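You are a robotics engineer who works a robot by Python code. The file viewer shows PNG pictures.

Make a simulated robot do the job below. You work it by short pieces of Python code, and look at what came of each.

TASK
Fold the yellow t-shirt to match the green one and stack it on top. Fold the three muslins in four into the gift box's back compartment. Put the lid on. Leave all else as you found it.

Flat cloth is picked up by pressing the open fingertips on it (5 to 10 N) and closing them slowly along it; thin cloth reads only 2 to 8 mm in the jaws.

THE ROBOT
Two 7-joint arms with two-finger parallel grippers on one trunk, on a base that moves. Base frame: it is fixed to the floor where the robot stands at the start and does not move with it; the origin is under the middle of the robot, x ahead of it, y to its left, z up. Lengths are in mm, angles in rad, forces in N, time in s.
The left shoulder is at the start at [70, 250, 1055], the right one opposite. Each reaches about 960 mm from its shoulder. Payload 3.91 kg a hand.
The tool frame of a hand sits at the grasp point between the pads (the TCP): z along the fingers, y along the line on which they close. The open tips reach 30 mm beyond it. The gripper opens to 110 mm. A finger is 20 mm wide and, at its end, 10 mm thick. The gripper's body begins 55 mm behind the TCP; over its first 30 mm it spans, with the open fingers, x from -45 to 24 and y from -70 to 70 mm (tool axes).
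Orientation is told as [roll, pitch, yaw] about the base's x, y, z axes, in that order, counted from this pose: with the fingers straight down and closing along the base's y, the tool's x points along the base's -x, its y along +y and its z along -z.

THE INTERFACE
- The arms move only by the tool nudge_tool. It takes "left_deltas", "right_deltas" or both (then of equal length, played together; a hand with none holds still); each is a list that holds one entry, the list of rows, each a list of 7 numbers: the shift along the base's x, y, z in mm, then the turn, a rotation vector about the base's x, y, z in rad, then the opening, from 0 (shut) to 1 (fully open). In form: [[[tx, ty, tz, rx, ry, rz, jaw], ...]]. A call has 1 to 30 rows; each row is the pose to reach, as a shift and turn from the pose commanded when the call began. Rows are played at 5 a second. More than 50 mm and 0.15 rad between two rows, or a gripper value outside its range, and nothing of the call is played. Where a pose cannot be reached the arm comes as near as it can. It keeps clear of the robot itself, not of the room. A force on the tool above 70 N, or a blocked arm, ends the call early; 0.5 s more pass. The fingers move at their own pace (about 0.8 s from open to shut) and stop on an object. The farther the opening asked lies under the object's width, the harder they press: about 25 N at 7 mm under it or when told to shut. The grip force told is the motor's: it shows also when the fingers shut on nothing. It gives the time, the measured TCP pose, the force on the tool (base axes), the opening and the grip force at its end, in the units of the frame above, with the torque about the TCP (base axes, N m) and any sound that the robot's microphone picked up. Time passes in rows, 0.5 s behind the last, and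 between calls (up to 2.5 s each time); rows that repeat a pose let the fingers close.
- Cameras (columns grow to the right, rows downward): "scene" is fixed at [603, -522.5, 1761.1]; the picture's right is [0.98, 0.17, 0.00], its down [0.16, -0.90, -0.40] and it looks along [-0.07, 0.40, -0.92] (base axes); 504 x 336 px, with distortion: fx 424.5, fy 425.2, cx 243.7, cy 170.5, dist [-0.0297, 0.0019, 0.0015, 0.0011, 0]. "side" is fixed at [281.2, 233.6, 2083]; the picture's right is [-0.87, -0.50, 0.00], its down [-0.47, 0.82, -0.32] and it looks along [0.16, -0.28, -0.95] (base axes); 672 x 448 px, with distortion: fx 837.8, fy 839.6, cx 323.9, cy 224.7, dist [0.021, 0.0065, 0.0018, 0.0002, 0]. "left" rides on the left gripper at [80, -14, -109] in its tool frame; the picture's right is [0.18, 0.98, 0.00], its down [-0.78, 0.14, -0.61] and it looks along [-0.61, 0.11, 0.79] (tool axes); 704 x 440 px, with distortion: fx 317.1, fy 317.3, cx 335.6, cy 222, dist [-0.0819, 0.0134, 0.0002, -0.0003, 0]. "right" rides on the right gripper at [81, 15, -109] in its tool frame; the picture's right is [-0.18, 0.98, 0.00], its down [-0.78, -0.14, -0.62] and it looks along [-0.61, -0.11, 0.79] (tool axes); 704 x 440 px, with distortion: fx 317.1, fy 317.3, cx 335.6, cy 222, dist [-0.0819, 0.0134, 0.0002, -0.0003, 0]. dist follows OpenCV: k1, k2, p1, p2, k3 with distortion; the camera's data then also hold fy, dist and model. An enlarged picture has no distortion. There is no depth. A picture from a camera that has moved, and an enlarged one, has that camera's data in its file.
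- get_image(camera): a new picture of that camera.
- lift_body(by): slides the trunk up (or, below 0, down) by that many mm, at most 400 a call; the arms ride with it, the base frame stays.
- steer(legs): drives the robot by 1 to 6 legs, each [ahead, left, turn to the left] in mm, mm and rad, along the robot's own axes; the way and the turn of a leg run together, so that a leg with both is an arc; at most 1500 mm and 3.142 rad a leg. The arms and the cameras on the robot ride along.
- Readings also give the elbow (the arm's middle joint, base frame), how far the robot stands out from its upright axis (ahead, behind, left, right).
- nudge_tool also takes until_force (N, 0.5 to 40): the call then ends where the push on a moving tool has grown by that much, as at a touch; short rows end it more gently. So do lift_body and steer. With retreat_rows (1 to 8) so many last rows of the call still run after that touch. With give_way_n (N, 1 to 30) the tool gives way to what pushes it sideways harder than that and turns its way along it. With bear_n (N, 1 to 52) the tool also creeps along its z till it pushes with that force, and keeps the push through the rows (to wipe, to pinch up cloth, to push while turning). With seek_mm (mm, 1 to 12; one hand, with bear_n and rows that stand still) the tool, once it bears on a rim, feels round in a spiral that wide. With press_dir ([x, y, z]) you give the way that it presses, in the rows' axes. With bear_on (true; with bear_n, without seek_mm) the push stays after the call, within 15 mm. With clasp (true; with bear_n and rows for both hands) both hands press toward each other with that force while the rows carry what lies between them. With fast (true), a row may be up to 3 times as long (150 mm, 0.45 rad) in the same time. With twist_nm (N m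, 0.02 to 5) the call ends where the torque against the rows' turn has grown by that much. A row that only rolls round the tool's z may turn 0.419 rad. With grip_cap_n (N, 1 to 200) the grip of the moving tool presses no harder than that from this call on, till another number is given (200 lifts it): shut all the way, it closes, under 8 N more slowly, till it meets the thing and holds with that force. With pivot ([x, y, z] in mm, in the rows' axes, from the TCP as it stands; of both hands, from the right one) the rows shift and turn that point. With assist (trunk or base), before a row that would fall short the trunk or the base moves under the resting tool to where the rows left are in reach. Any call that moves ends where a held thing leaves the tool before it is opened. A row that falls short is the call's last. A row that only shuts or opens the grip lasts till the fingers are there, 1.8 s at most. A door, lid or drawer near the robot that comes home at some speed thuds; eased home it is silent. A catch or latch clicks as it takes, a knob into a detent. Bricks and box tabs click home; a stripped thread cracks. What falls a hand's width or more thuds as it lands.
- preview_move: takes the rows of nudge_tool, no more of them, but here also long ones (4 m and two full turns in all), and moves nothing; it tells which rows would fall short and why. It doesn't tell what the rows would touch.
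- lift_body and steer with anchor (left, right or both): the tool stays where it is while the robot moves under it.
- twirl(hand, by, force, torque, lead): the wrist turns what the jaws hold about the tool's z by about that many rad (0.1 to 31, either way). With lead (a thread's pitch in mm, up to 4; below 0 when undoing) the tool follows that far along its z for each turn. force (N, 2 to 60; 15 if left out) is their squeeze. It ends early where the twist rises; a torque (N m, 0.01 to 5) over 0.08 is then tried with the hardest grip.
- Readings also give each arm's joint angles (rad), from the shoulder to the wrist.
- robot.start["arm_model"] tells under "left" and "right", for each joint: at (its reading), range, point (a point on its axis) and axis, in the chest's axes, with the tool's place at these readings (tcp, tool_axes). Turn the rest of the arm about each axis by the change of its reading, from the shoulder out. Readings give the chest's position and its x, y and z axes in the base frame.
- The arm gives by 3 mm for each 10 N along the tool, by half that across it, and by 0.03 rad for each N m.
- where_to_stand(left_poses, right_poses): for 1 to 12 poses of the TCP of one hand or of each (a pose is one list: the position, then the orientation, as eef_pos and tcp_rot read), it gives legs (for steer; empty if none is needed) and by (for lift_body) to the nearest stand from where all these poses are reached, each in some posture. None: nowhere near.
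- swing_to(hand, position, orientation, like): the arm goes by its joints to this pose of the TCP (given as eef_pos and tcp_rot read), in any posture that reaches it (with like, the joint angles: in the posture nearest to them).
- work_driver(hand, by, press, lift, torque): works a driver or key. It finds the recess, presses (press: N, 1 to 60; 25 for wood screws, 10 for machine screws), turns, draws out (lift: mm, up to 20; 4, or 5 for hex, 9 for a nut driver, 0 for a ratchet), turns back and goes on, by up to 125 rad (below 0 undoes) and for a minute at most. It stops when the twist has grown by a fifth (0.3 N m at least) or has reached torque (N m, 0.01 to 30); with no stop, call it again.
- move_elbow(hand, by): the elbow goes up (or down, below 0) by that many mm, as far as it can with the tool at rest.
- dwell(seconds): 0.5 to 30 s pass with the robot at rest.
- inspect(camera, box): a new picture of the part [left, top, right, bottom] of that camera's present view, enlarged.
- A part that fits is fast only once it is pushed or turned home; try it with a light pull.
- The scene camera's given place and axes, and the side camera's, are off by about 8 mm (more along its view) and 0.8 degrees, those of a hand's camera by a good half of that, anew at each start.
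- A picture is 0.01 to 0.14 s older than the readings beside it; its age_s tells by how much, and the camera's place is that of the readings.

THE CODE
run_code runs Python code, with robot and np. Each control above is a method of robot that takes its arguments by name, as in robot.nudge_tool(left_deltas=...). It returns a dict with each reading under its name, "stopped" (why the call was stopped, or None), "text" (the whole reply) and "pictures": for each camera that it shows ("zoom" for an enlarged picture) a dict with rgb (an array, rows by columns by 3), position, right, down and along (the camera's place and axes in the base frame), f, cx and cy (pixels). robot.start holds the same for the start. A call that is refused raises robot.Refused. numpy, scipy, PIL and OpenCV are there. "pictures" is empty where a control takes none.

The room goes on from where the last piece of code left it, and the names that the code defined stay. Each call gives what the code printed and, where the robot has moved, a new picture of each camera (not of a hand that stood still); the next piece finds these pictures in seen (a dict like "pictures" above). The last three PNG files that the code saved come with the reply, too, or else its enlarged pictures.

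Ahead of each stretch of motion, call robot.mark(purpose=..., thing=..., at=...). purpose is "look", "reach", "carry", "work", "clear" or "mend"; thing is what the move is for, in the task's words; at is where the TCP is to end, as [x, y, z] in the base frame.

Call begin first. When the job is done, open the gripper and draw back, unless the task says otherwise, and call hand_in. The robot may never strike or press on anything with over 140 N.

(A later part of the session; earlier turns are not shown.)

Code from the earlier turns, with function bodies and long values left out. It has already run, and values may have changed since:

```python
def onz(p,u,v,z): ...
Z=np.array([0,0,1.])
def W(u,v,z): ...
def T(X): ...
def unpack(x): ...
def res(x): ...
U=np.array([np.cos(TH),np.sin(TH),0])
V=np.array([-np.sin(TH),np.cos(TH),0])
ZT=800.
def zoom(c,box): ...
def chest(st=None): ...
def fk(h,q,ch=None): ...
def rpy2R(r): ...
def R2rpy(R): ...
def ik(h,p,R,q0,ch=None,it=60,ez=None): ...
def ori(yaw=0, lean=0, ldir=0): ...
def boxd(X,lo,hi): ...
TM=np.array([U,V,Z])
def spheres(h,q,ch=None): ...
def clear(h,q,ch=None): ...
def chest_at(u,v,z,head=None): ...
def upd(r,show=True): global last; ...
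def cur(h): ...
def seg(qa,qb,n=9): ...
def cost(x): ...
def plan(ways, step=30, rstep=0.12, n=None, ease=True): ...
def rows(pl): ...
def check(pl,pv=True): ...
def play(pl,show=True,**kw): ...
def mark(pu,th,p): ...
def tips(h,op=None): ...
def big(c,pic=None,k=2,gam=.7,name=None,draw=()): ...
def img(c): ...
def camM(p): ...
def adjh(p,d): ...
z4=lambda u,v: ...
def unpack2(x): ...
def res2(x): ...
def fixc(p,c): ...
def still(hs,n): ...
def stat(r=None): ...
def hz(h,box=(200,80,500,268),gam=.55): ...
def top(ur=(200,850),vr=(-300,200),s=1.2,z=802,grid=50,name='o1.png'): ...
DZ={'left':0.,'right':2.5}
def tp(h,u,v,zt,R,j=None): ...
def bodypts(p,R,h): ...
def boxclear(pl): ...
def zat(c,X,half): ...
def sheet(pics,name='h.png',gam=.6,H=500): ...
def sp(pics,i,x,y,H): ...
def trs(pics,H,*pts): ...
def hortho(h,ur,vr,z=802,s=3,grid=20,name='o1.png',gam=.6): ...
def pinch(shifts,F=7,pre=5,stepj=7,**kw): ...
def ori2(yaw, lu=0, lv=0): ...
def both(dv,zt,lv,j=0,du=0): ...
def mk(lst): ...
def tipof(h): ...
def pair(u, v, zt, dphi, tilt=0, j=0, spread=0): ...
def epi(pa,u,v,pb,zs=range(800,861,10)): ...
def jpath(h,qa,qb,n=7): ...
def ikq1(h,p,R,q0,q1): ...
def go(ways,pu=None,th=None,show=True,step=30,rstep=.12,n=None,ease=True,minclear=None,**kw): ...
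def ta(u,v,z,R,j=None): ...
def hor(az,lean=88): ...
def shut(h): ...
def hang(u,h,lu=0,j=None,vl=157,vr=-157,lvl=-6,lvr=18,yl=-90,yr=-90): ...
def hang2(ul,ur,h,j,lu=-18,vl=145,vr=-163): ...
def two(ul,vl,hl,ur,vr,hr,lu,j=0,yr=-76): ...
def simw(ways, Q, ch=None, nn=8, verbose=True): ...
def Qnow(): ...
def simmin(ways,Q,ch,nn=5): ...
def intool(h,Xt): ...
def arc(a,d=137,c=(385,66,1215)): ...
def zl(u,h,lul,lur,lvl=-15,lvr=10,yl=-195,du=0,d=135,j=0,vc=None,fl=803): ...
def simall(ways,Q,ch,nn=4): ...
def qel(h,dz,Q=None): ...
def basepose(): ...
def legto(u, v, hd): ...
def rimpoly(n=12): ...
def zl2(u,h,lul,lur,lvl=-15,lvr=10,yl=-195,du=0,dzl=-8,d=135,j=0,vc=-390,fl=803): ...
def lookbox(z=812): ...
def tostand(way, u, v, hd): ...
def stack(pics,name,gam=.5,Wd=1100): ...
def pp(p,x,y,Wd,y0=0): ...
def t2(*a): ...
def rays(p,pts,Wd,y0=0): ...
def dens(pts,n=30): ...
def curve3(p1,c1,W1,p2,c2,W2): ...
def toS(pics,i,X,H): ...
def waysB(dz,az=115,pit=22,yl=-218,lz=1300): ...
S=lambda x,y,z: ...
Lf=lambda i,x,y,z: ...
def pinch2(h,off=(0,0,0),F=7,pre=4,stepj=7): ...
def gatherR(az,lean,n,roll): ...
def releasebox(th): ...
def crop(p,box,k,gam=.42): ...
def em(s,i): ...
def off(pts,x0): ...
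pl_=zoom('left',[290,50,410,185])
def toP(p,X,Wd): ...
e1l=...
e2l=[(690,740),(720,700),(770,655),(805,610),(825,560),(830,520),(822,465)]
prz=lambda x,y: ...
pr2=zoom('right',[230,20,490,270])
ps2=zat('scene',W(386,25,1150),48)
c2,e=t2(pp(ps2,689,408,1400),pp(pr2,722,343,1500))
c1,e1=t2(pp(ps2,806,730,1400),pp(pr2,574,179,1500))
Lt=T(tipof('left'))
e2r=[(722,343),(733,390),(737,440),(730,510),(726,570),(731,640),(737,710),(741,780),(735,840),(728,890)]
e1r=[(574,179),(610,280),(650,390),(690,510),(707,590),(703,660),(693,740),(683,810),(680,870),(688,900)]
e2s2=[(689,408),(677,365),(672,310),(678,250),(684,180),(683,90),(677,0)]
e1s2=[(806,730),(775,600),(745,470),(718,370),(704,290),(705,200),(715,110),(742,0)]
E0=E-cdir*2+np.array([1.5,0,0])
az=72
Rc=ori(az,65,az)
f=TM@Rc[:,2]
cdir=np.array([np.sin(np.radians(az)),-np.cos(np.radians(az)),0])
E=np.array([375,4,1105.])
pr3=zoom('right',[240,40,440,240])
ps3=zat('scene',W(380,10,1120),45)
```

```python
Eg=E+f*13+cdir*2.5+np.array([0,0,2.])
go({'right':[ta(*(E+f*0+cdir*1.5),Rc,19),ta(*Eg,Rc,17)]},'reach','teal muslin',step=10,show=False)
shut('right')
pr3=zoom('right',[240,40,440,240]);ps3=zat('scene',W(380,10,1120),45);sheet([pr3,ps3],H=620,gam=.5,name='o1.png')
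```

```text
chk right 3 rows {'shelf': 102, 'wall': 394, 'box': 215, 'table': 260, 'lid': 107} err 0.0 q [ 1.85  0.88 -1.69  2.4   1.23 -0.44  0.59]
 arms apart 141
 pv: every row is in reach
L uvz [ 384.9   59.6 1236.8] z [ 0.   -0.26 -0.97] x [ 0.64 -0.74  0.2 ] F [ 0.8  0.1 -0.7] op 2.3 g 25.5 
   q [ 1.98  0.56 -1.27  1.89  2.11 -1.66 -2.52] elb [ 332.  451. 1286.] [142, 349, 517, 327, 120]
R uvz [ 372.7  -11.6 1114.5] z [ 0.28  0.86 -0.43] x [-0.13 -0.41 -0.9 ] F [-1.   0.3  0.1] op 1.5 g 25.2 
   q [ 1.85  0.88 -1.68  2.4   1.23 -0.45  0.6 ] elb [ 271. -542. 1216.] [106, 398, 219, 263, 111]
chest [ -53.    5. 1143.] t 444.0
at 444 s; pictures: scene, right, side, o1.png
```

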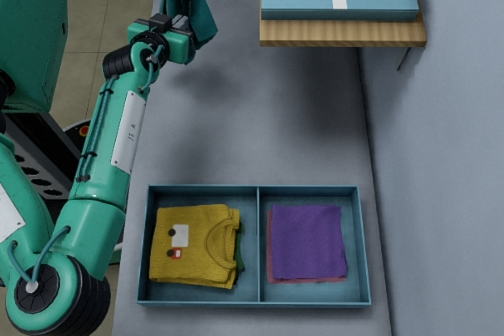

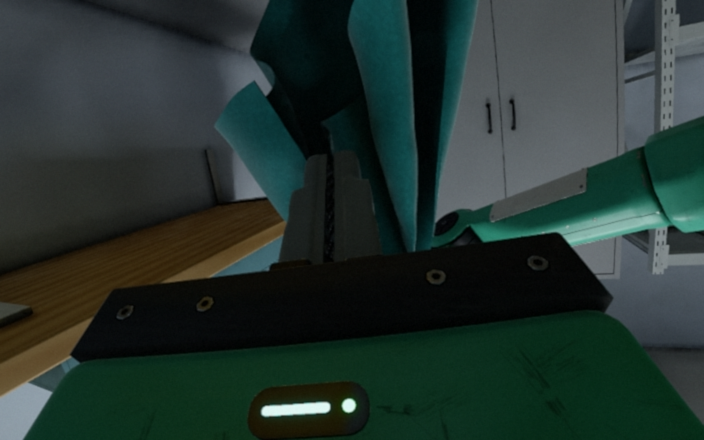

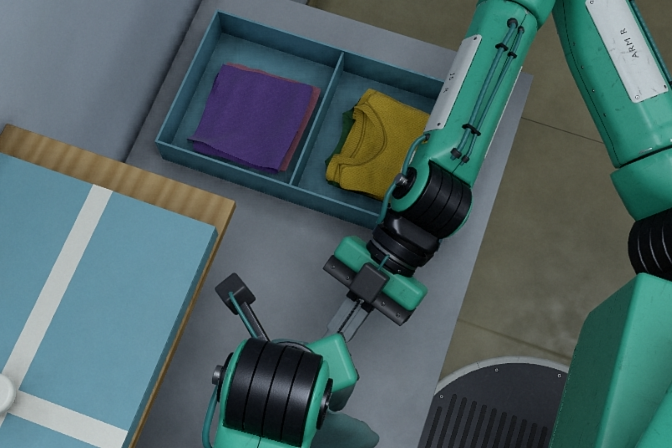

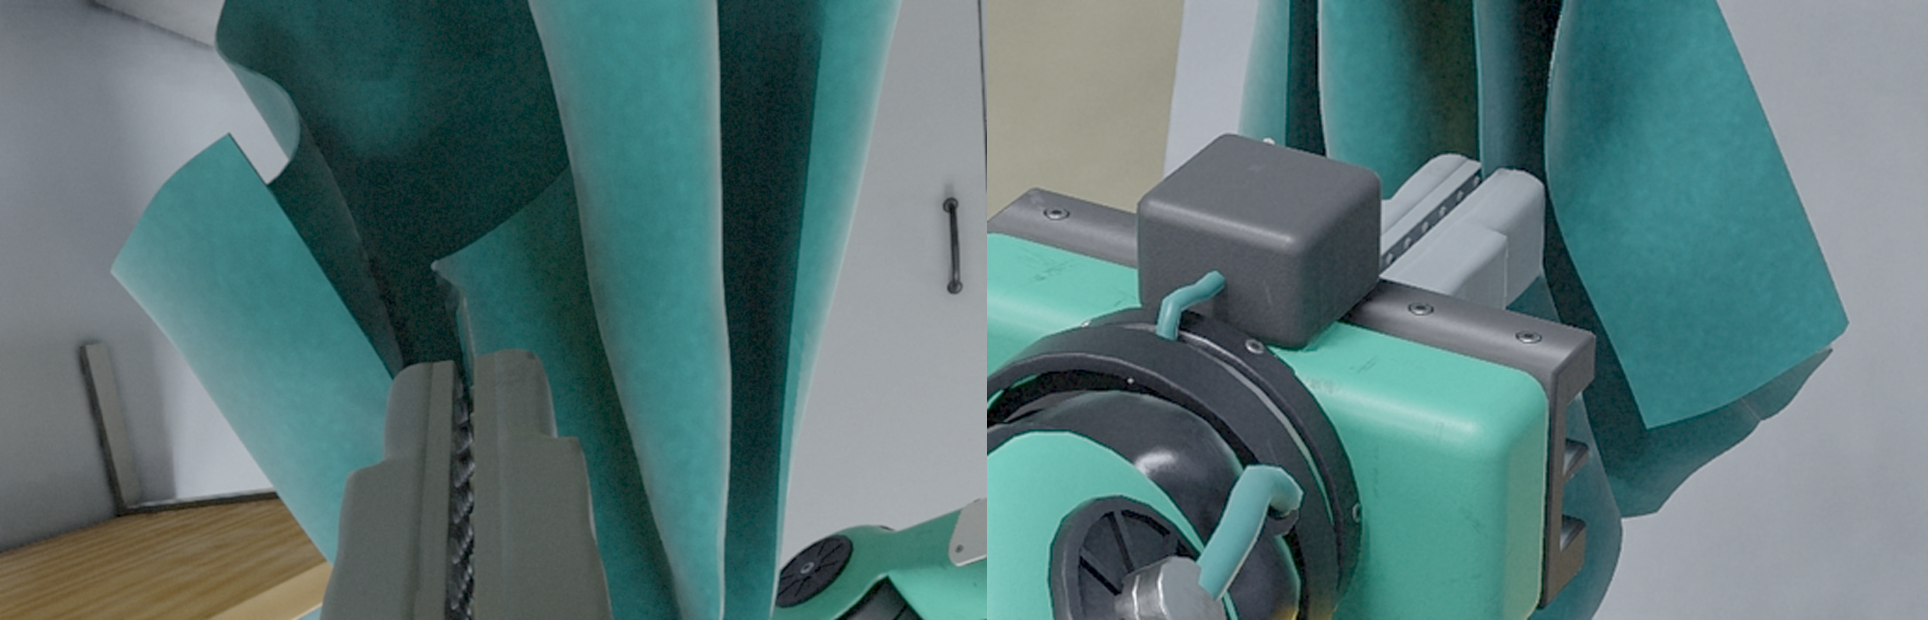

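```python
Lt=T(tipof('left'));Rt=T(tipof('right'));print(Lt,Rt,np.linalg.norm(Lt-Rt))
def two(L,RL,a,RR,d=108,du=0):
    L=np.array(L,float);r=L+np.array([du,-d*np.sin(np.radians(a)),-d*np.cos(np.radians(a))])
    return (ta(*L,RL,0),ta(*r,RR,0))
ways=mk([two((365,120,1210),ori2(-215,0,-15),40,ori(80,58,80),108),
 two((330,205,1200),ori2(-195,0,-15),68,ori(88,42,88),106),
 two((305,255,1155),ori2(-183,2,-15),85,ori(90,32,90),106),
 two((345,262,1070),ori2(-180,6,-14),90,ori2(90,6,30),106),
 two((390,245,985),ori2(-180,10,-14),90,ori2(90,10,30),106),
 two((420,170,893),ori2(-180,10,-12),91,ori2(90,12,30),106),
 two((446,88,808),ori2(-180,8,-10),94,ori2(90,14,30),106)])
pl=plan(ways,step=24);t=check(pl);boxclear(pl)
print(max(np.linalg.norm(a[0]+30*a[1][:,2]-b[0]-30*b[1][:,2]) for a,b in zip(pl['left'],pl['right'])))
simw(ways,Qnow());
```

```text
[ 384.91   51.8  1207.83] [ 381.11   14.22 1101.67] 112.67882953116586
 chk left 32 rows {'shelf': 55, 'wall': 284, 'box': 289, 'table': 77, 'lid': 67} err 0.0 q [ 1.42  0.65 -1.74  2.03  1.23 -1.2  -1.7 ]
 chk right 32 rows {'shelf': 99, 'wall': 326, 'box': 67, 'table': 66, 'lid': 104} err 0.0 q [ 1.79  0.52 -2.26  2.08  0.99 -0.48  0.31]
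 arms apart 59
 pv: every row is in reach
 body left box 283.8 table 72.2
 body right box 72.9 table 58.1
111.95296949121655
0 l [143, 349, 521, 327, 121] e 0 elb [ 292.  510. 1278.] q [ 2.    0.74 -1.28  1.98  2.18 -1.69 -2.34] apart 129
0 r [105, 396, 225, 268, 107] e 0 elb [ 297. -502. 1260.] q [ 1.97  0.74 -1.67  2.3   1.68 -0.51  0.27] apart 129
1 l [159, 355, 558, 328, 141] e 0 elb [ 221.  579. 1255.] q [ 2.04  0.99 -1.29  2.11  2.25 -1.73 -2.09] apart 98
1 r [110, 399, 282, 316, 110] e 0 elb [ 330. -411. 1322.] q [ 2.08  0.48 -1.56  2.11  2.   -0.82  0.13] apart 98
2 l [159, 382, 565, 329, 142] e 0 elb [ 158.  621. 1218.] q [ 2.01  1.2  -1.32  2.26  2.22 -1.7  -1.98] apart 76
2 r [140, 410, 301, 330, 135] e 0 elb [ 340. -335. 1356.] q [ 2.15  0.28 -1.57  2.02  2.05 -0.93  0.17] apart 76
3 l [94, 380, 557, 320, 91] e 0 elb [ 150.  629. 1188.] q [ 1.86  1.26 -1.43  2.32  1.95 -1.54 -2.02] apart 69
3 r [121, 398, 303, 325, 125] e 0 elb [ 352. -313. 1345.] q [ 2.11  0.22 -1.74  2.03  1.81 -0.81  0.24] apart 69
4 l [56, 345, 499, 247, 67] e 0 elb [ 174.  621. 1165.] q [ 1.7   1.21 -1.55  2.32  1.65 -1.35 -2.02] apart 68
4 r [100, 375, 287, 238, 112] e 0 elb [ 370. -314. 1310.] q [ 2.02  0.22 -1.92  2.04  1.54 -0.69  0.32] apart 68
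5 l [56, 316, 391, 158, 70] e 0 elb [ 266.  566. 1137.] q [ 1.55  0.94 -1.67  2.24  1.37 -1.24 -1.81] apart 64
5 r [104, 348, 173, 147, 116] e 0 elb [ 375. -372. 1256.] q [ 1.9   0.36 -2.1   2.1   1.23 -0.59  0.35] apart 64
6 l [103, 284, 289, 77, 117] e 0 elb [ 339.  482. 1092.] q [ 1.42  0.65 -1.74  2.03  1.23 -1.2  -1.7 ] apart 59
6 r [107, 326, 67, 66, 128] e 0 elb [ 360. -436. 1201.] q [ 1.77  0.53 -2.23  2.08  1.   -0.5   0.29] apart 59
at 445 s; pictures: scene, side
```

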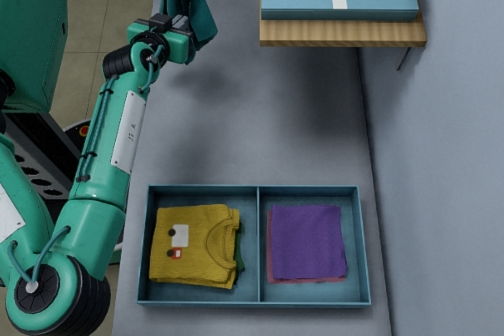

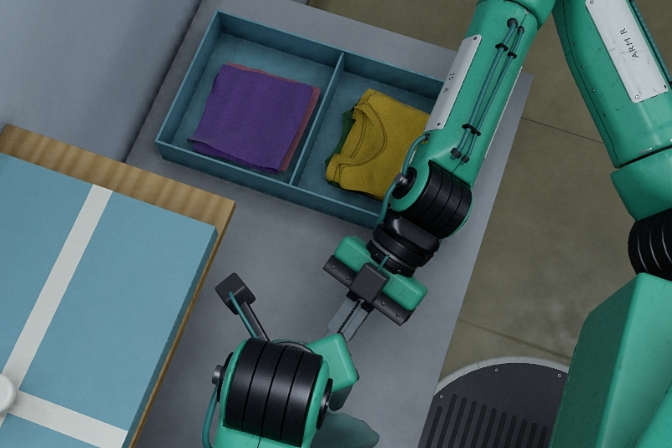

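```python
w1={h:ways[h][:3] for h in ways}
go(w1,'carry','teal muslin',step=24)
sheet([img('left'),img('right')],H=520,gam=.55,name='o1.png')
```

```text
chk left 11 rows {'shelf': 139, 'wall': 345, 'box': 521, 'table': 327, 'lid': 117} err 0.0 q [ 2.01  1.2  -1.32  2.26  2.22 -1.7  -1.98]
 chk right 11 rows {'shelf': 102, 'wall': 394, 'box': 225, 'table': 268, 'lid': 105} err 0.0 q [ 2.16  0.28 -1.59  2.02  2.06 -0.91  0.16]
 arms apart 76
 pv: every row is in reach
L uvz [ 303.6  262.4 1184.2] z [ 0.04 -0.26 -0.97] x [ 1.   -0.05  0.05] F [ 0.3 -0.1 -0.3] op 2.3 g 25.2 
   q [ 2.02  1.2  -1.3   2.27  2.22 -1.7  -1.97] elb [ 158.  621. 1219.] [165, 414, 567, 329, 149]
R uvz [ 305.2  134.4 1171.1] z [ 0.    0.53 -0.85] x [ 0.   -0.85 -0.53] F [-0.8  0.3 -0.1] op 1.5 g 25.2 
   q [ 2.15  0.28 -1.57  2.03  2.05 -0.92  0.18] elb [ 338. -337. 1359.] [162, 413, 308, 331, 159]
chest [ -54.    7. 1144.] t 447.9
at 448 s; pictures: scene, right, left, side, o1.png
```

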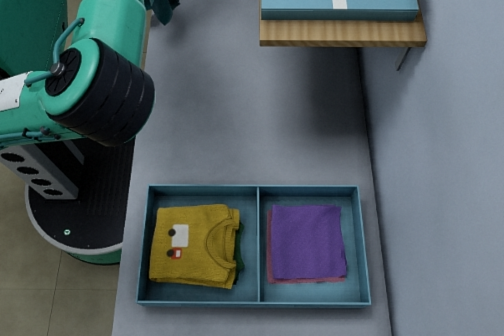

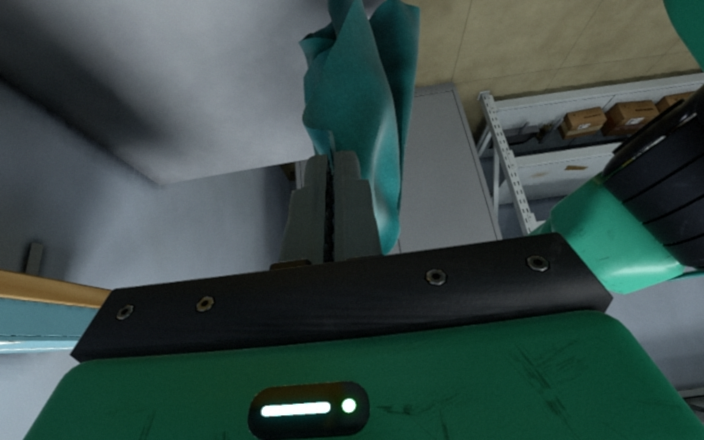

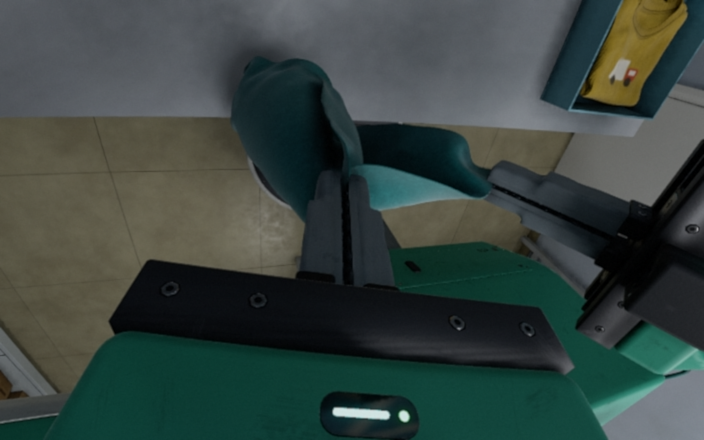

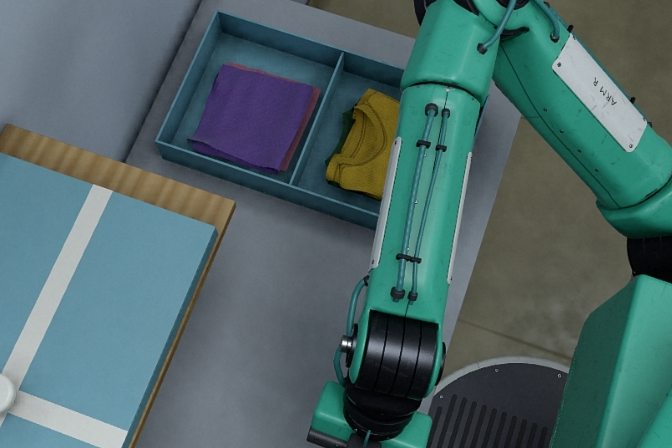

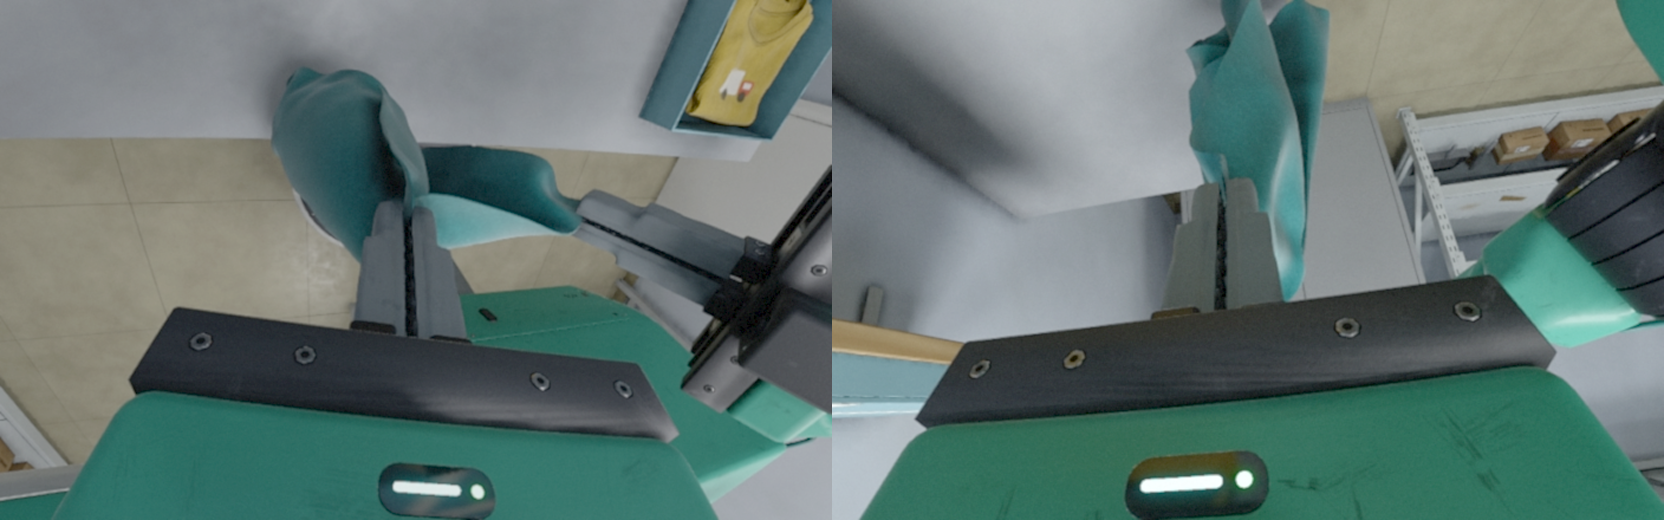

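```python
w2={h:ways[h][3:] for h in ways}
go(w2,'carry','teal muslin',step=20)
top((222,560),(-80,330),1.8,802,50,'o1.png');hortho('left',(260,540),(-40,320),802,2.4,20,'o2.png')
```

```text
chk left 25 rows {'shelf': 55, 'wall': 284, 'box': 289, 'table': 77, 'lid': 66} err 0.0 q [ 1.42  0.65 -1.73  2.03  1.23 -1.21 -1.7 ]
 chk right 25 rows {'shelf': 99, 'wall': 326, 'box': 67, 'table': 66, 'lid': 111} err 0.0 q [ 1.77  0.53 -2.24  2.08  1.   -0.49  0.29]
 arms apart 59
 pv: every row is in reach
L uvz [441.5  92.  837.6] z [ 0.14 -0.18 -0.97] x [0.99 0.01 0.14] F [ 0.8 -0.3  0.2] op 2.3 g 25.7 
   q [ 1.42  0.65 -1.73  2.05  1.22 -1.21 -1.68] elb [ 338.  483. 1090.] [124, 288, 288, 79, 141]
R uvz [438.5 -34.4 840.7] z [ 0.23  0.5  -0.84] x [ 0.07 -0.87 -0.5 ] F [-0.7  1.   0.9] op 1.5 g 24.9 
   q [ 1.77  0.55 -2.23  2.09  0.99 -0.51  0.29] elb [ 357. -439. 1202.] [149, 330, 65, 68, 184]
chest [ -53.    6. 1144.] t 455.7
at 456 s; pictures: scene, right, left, side, o1.png, o2.png
```

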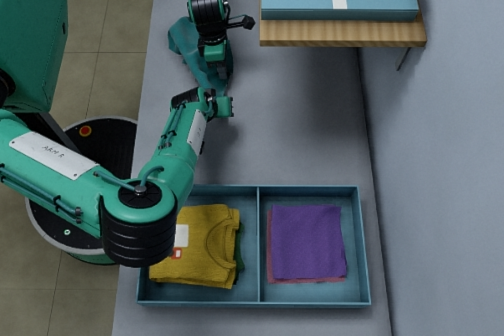

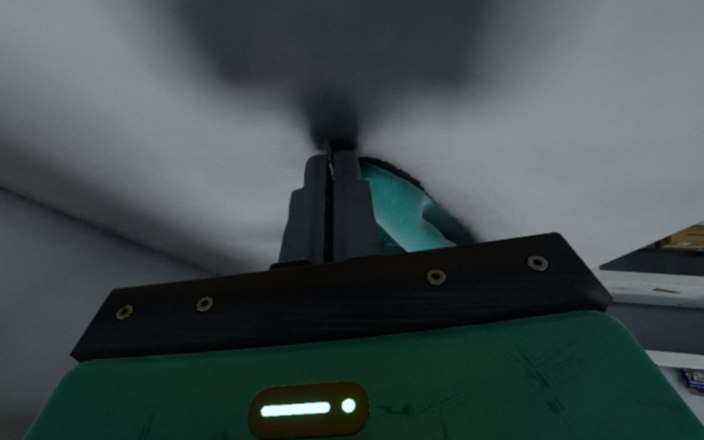

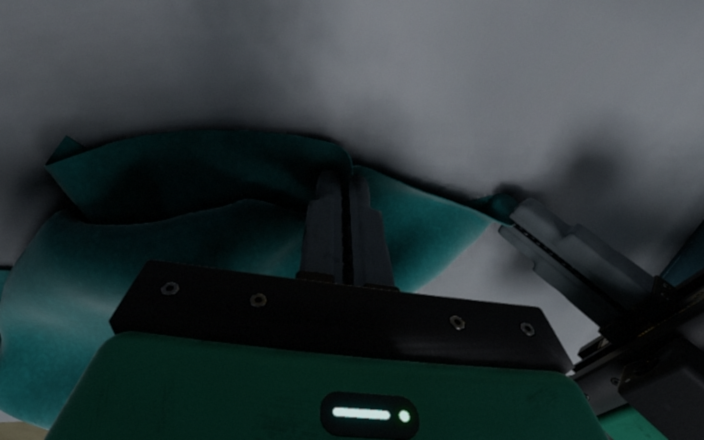

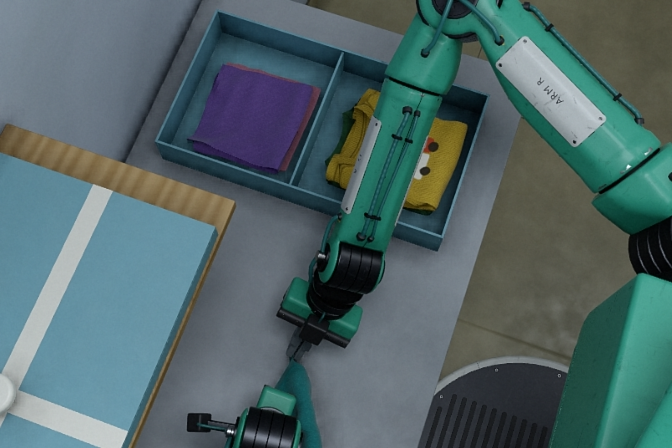

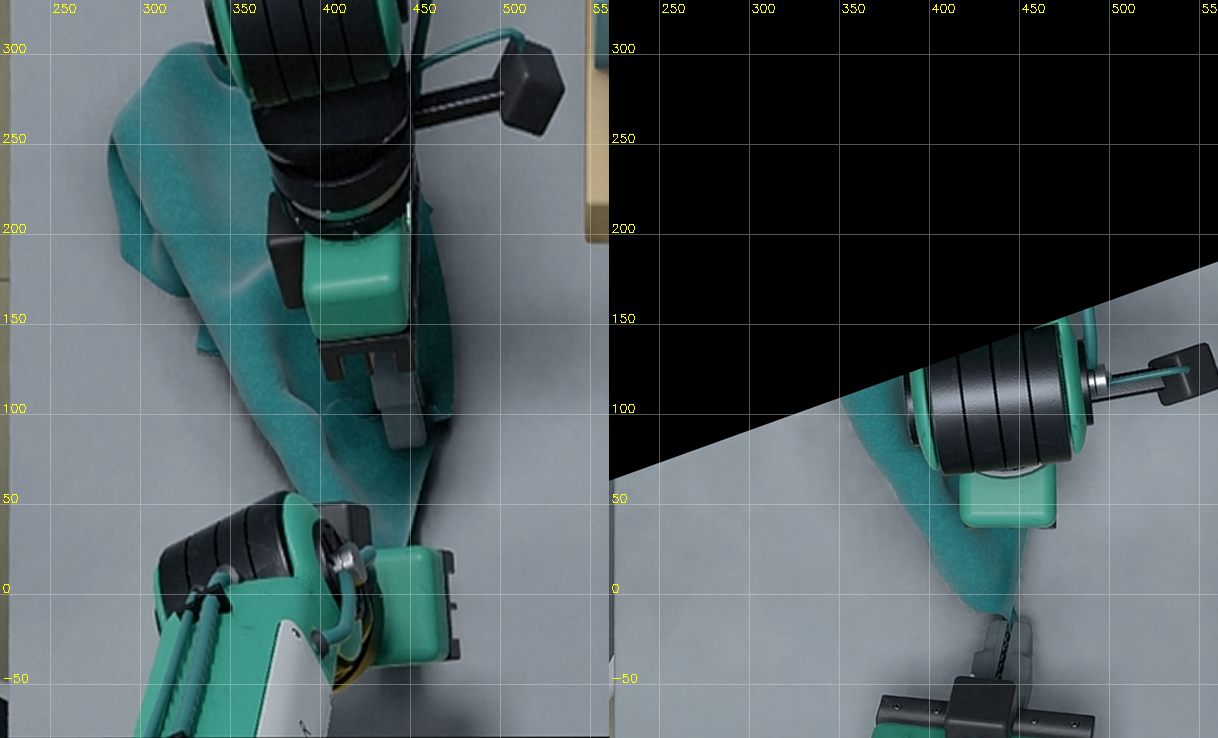

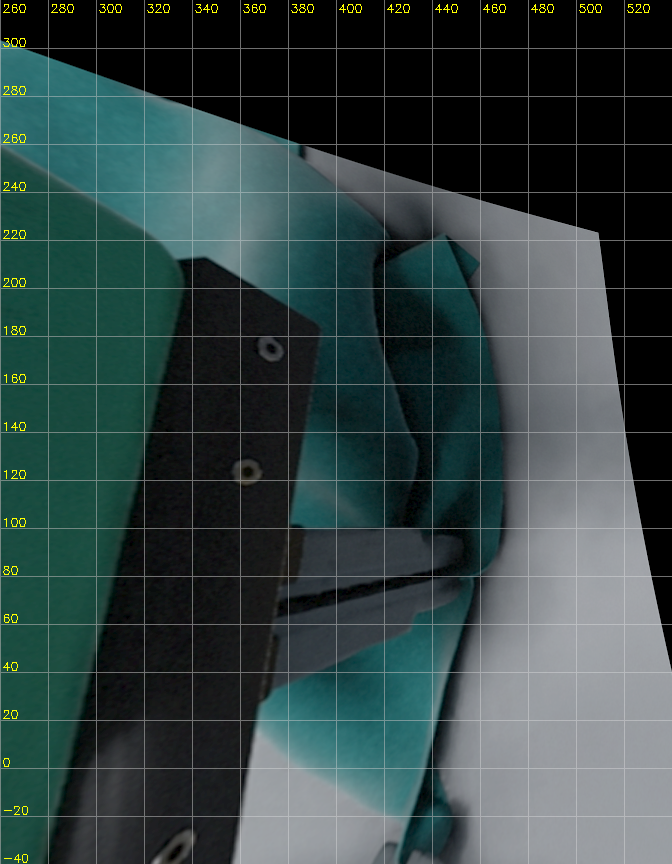

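```python
a=zoom('left',[20,90,400,280]);b=zoom('left',[260,100,560,280]);c=zat('scene',W(440,120,805),35)
stack([a],'o1.png',gam=.4,Wd=1500);stack([b],'o2.png',gam=.4,Wd=1200);stack([c],'o3.png',gam=.5,Wd=1100)
```

```text
at 456 s; pictures: o1.png, o2.png, o3.png
```

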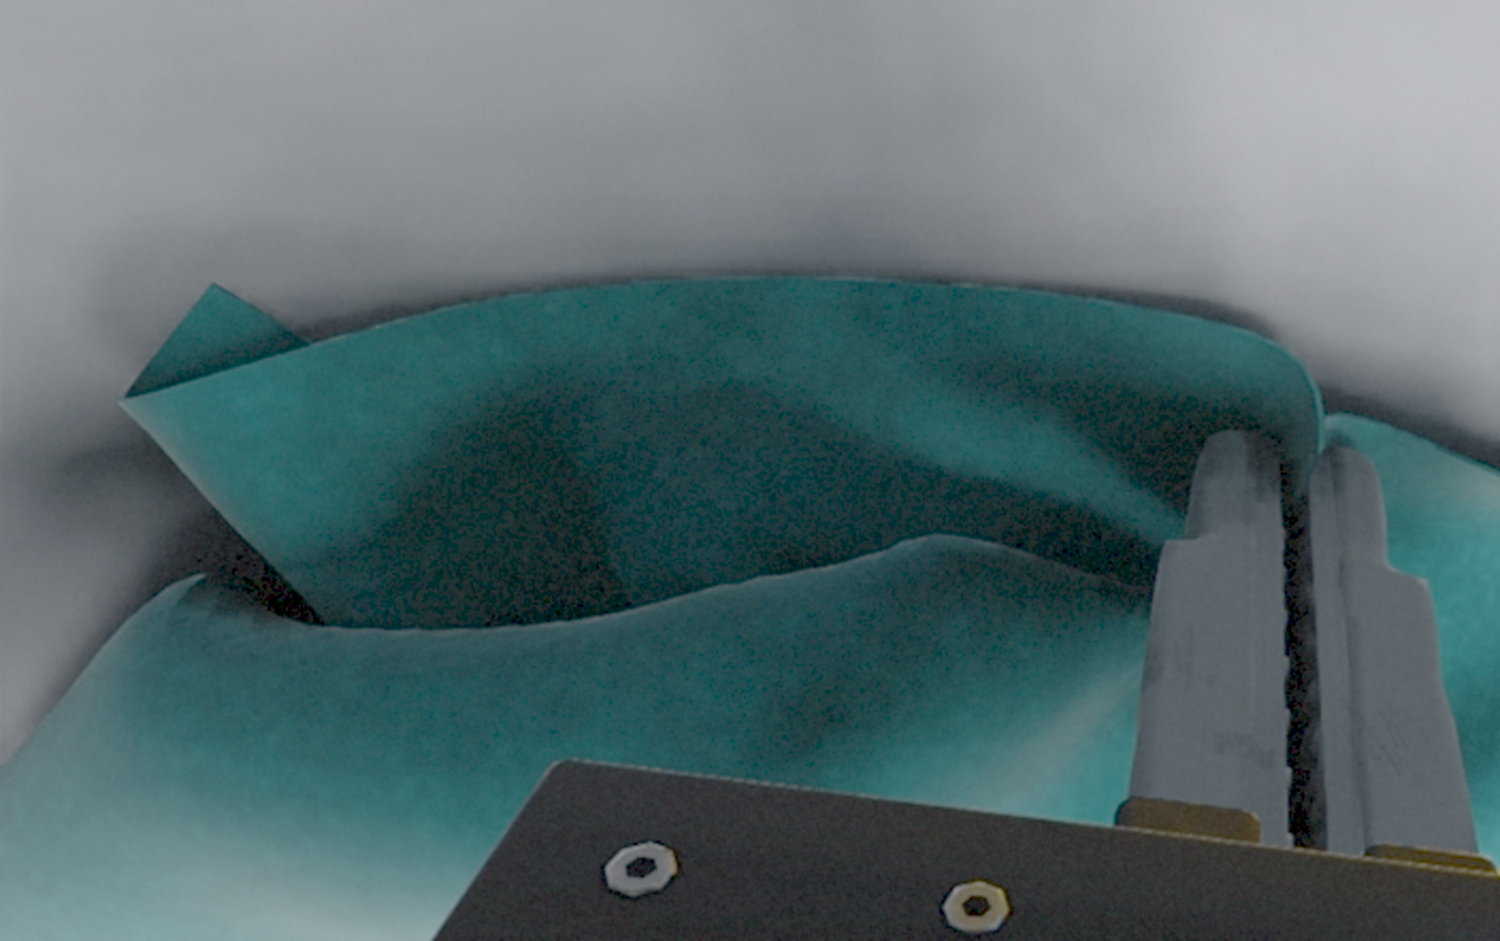

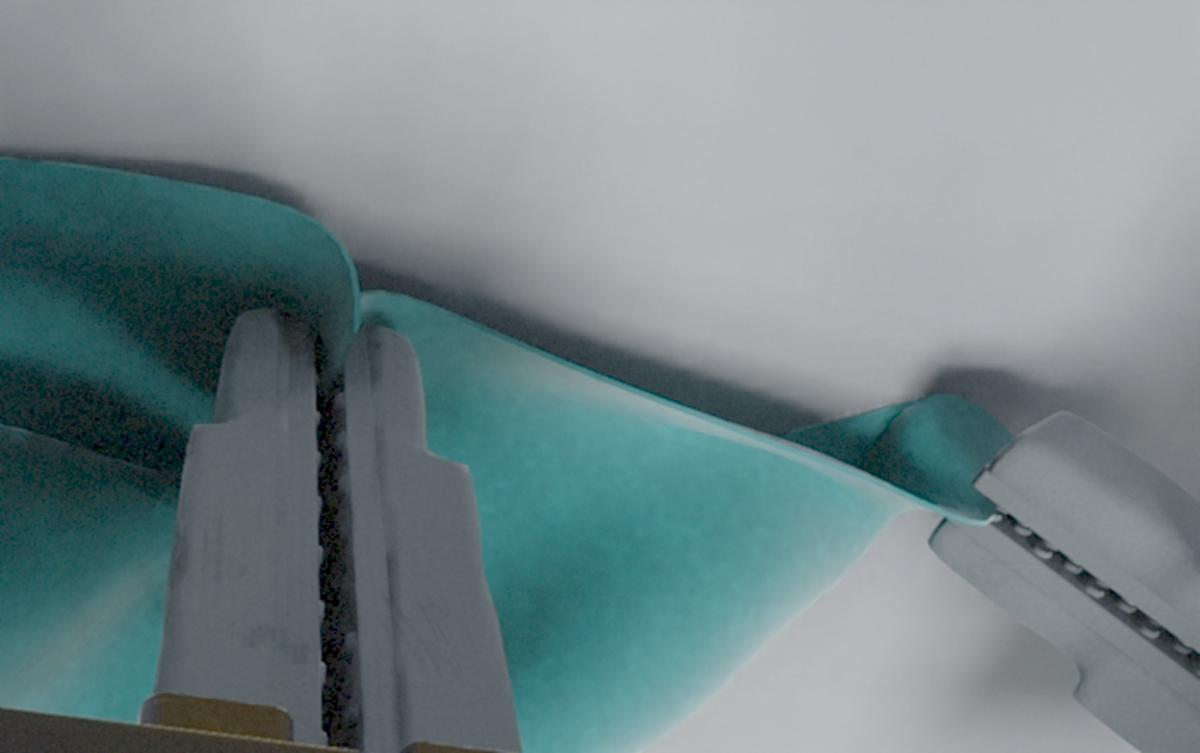

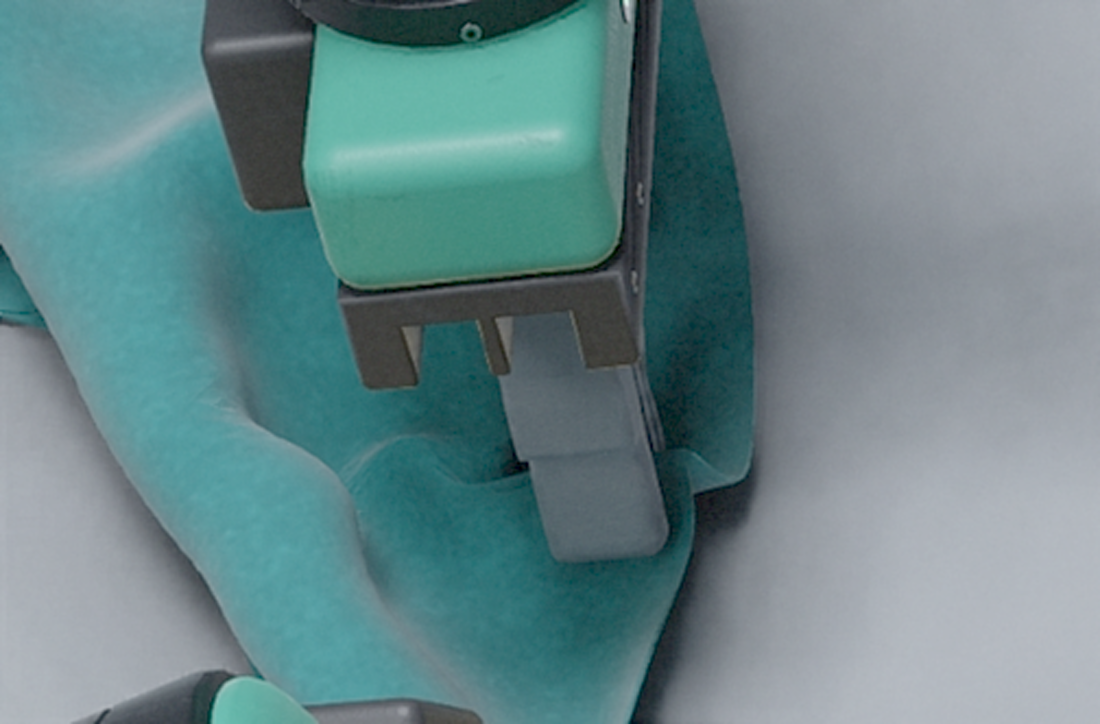

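```python
print(ZT,DZ)
print(T(tipof('left')),T(tipof('right')))
for xy in [(123,402),(213,285),(320,622),(500,297),(800,277),(1100,298),(1260,335),(1310,380),(1322,430)]:
    print(xy,T(onz(*pp(a,*xy,1500),803)).round(1))
```

```text
800.0 {'left': 0.0, 'right': 2.5}
[445.75  86.69 808.38] [445.34 -19.51 815.57]
(123, 402) [445.2 222.  803. ]
(213, 285) [460.  209.9 803. ]
(320, 622) [416.4 208.4 803. ]
(500, 297) [461.9 181.6 803. ]
(800, 277) [468.  148.7 803. ]
(1100, 298) [469.5 112.5 803. ]
(1260, 335) [467.   90.8 803. ]
(1310, 380) [461.5  82.7 803. ]
(1322, 430) [454.4  79.6 803. ]
at 456 s; pictures: none, as the robot has not moved
```

```python
pL,RL=cur('left');pR,RR=cur('right');RLp=ori2(-180,5,0)
pl=plan({'left':[(pL,RL,20),(pL+Z*3,RL,28),ta(450,97,817,ori2(-180,6,-4),30),ta(454,107,815,RLp,30)],
 'right':[(pR,RR,0),(pR-V*3,RR,0),(pR-V*11+U*3,RR,0),(pR-V*15+U*5-Z*4,RR,0)]},n=7,ease=False)
pl['left']=[(pL,RL,16),(pL,RL,24)]+pl['left'];pl['right']=[(pR,RR,0)]*2+pl['right']
t=check(pl);mark('reach','teal muslin',pl['left'][-1][0]);play(pl)
hortho('left',(380,520),(-70,260),803,3,20,'o1.png',gam=.4);a=zoom('left',[20,60,600,300]);stack([a],'o2.png',gam=.4,Wd=1600)
```

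```text
chk left 9 rows {'shelf': 101, 'wall': 268, 'box': 287, 'table': 77, 'lid': 118} err 0.0 q [ 1.48  0.59 -1.76  1.97  1.31 -1.37 -1.72]
 chk right 9 rows {'shelf': 148, 'wall': 322, 'box': 49, 'table': 62, 'lid': 183} err 0.0 q [ 1.78  0.57 -2.27  2.08  1.02 -0.46  0.24]
 arms apart 61
 pv: every row is in reach
L uvz [451.4 107.7 845.3] z [ 0.08  0.01 -1.  ] x [ 1.   -0.    0.08] F [-0.2  0.  -0.2] op 29.3 g 0.1 
   q [ 1.48  0.59 -1.76  1.98  1.32 -1.38 -1.71] elb [ 355.  461. 1109.] [101, 271, 290, 99, 118]
R uvz [443.6 -49.  837.1] z [ 0.23  0.5  -0.84] x [ 0.07 -0.87 -0.49] F [-1.   0.5  1.6] op 1.5 g 24.9 
   q [ 1.75  0.59 -2.21  2.09  1.03 -0.51  0.2 ] elb [ 349. -456. 1192.] [154, 324, 50, 64, 189]
chest [ -53.    6. 1143.] t 458.4
at 458 s; pictures: scene, right, left, side, o1.png, o2.png
```

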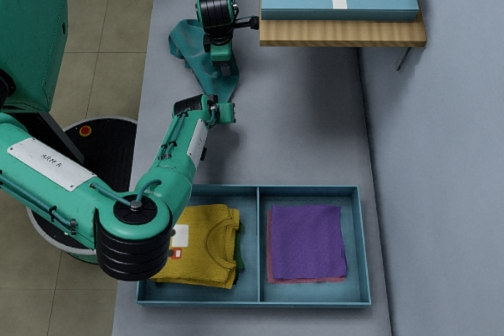

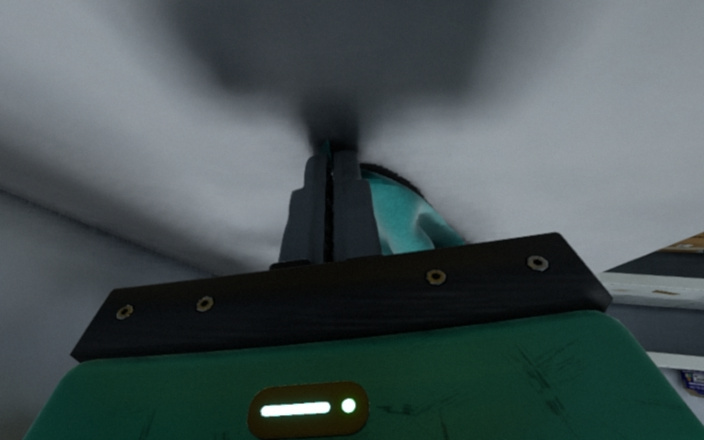

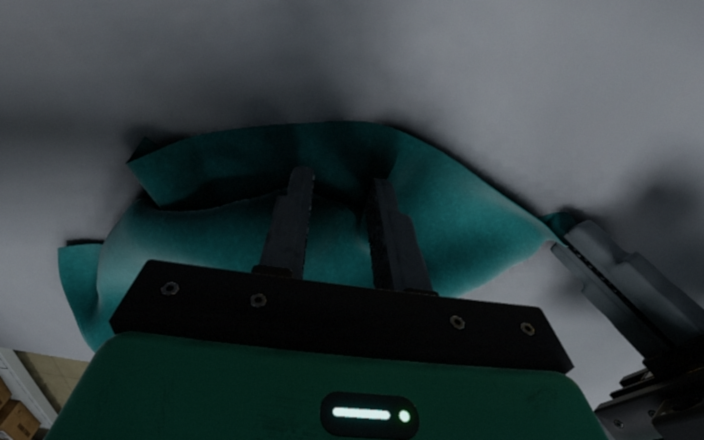

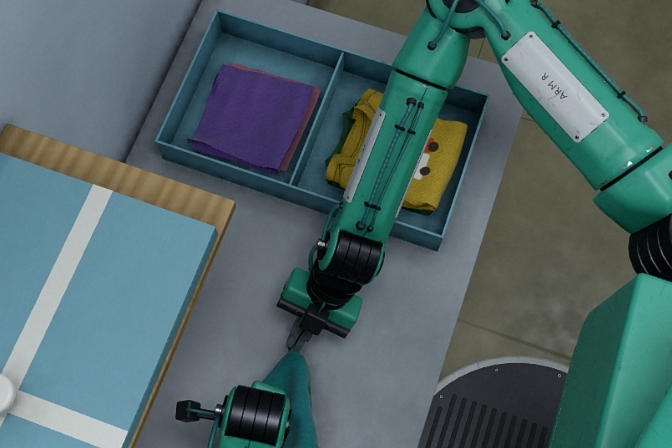

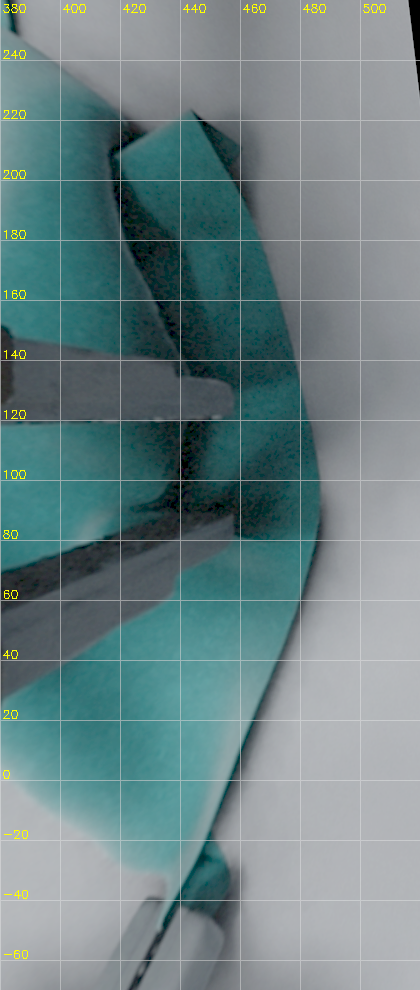

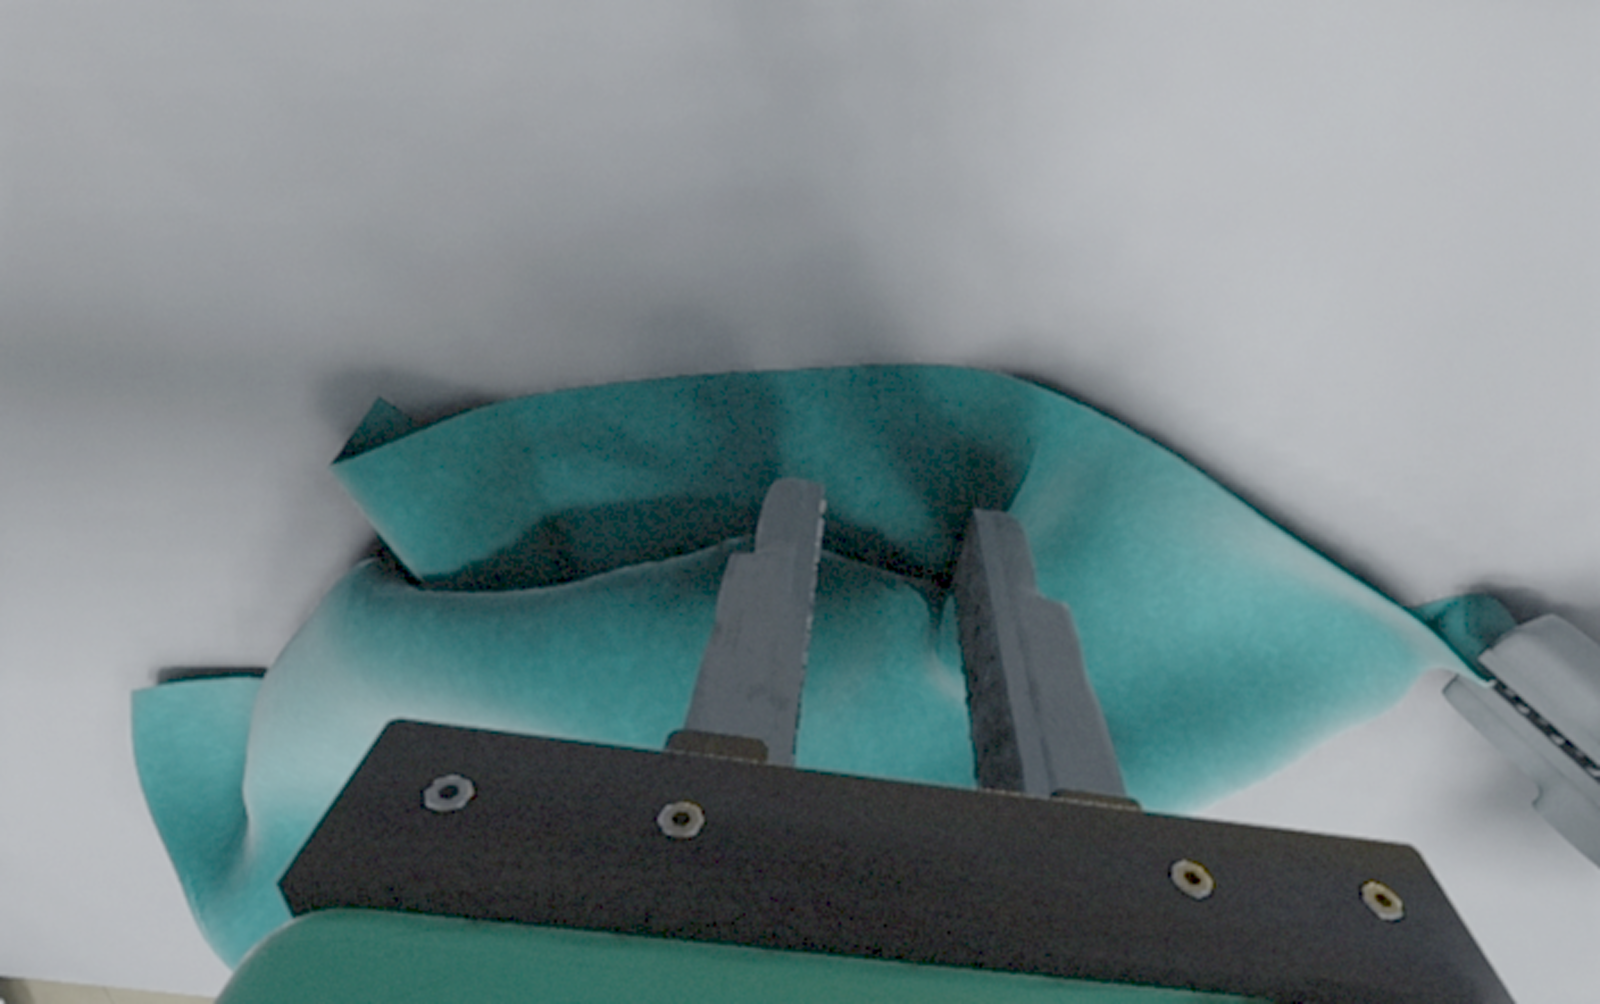

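```python
pts=[(380,397,801.5),(332,463,806),(420,430,804),(500,402,803),(650,381,802),(780,370,802),(900,364,802.5),(980,369,803),(1050,392,804),(1130,430,806),(1200,472,808),(1300,537,811),(1410,608,815)]
P=np.array([T(onz(*pp(a,x,y,1600),z)) for x,y,z in pts])
pR,RR=cur('right');ent=T(pR+RR@np.array([-10,0,26.]));ex=T(pR+RR@np.array([10,0,26.]))
P=np.vstack([P,ent,ex]);s=np.r_[0,np.cumsum(np.linalg.norm(np.diff(P,axis=0),axis=1))]
for p_,s_ in zip(P,s): print(p_.round(1),round(s_,1))
r_=zoom('right',[280,100,400,176]);sd=zat('side',W(450,-30,805),28);sheet([r_,sd],H=600,gam=.45,name='o1.png')
```

```text
[460.  211.3 801.5] 0.0
[446.1 220.5 806. ] 17.3
[455.4 203.  804. ] 37.2
[463.7 187.2 803. ] 55.1
[472.8 158.2 802. ] 85.5
[479.4 133.2 802. ] 111.4
[484.7 110.2 802.5] 135.0
[486.6  94.7 803. ] 150.6
[484.9  80.2 804. ] 165.3
[480.9  62.7 806. ] 183.3
[475.5  46.4 808. ] 200.6
[466.4  21.4 811. ] 227.3
[456.1  -7.3 815. ] 258.1
[448.9 -27.5 820.3] 280.2
[450.3 -44.8 810.4] 300.2
at 458 s; pictures: o1.png
```

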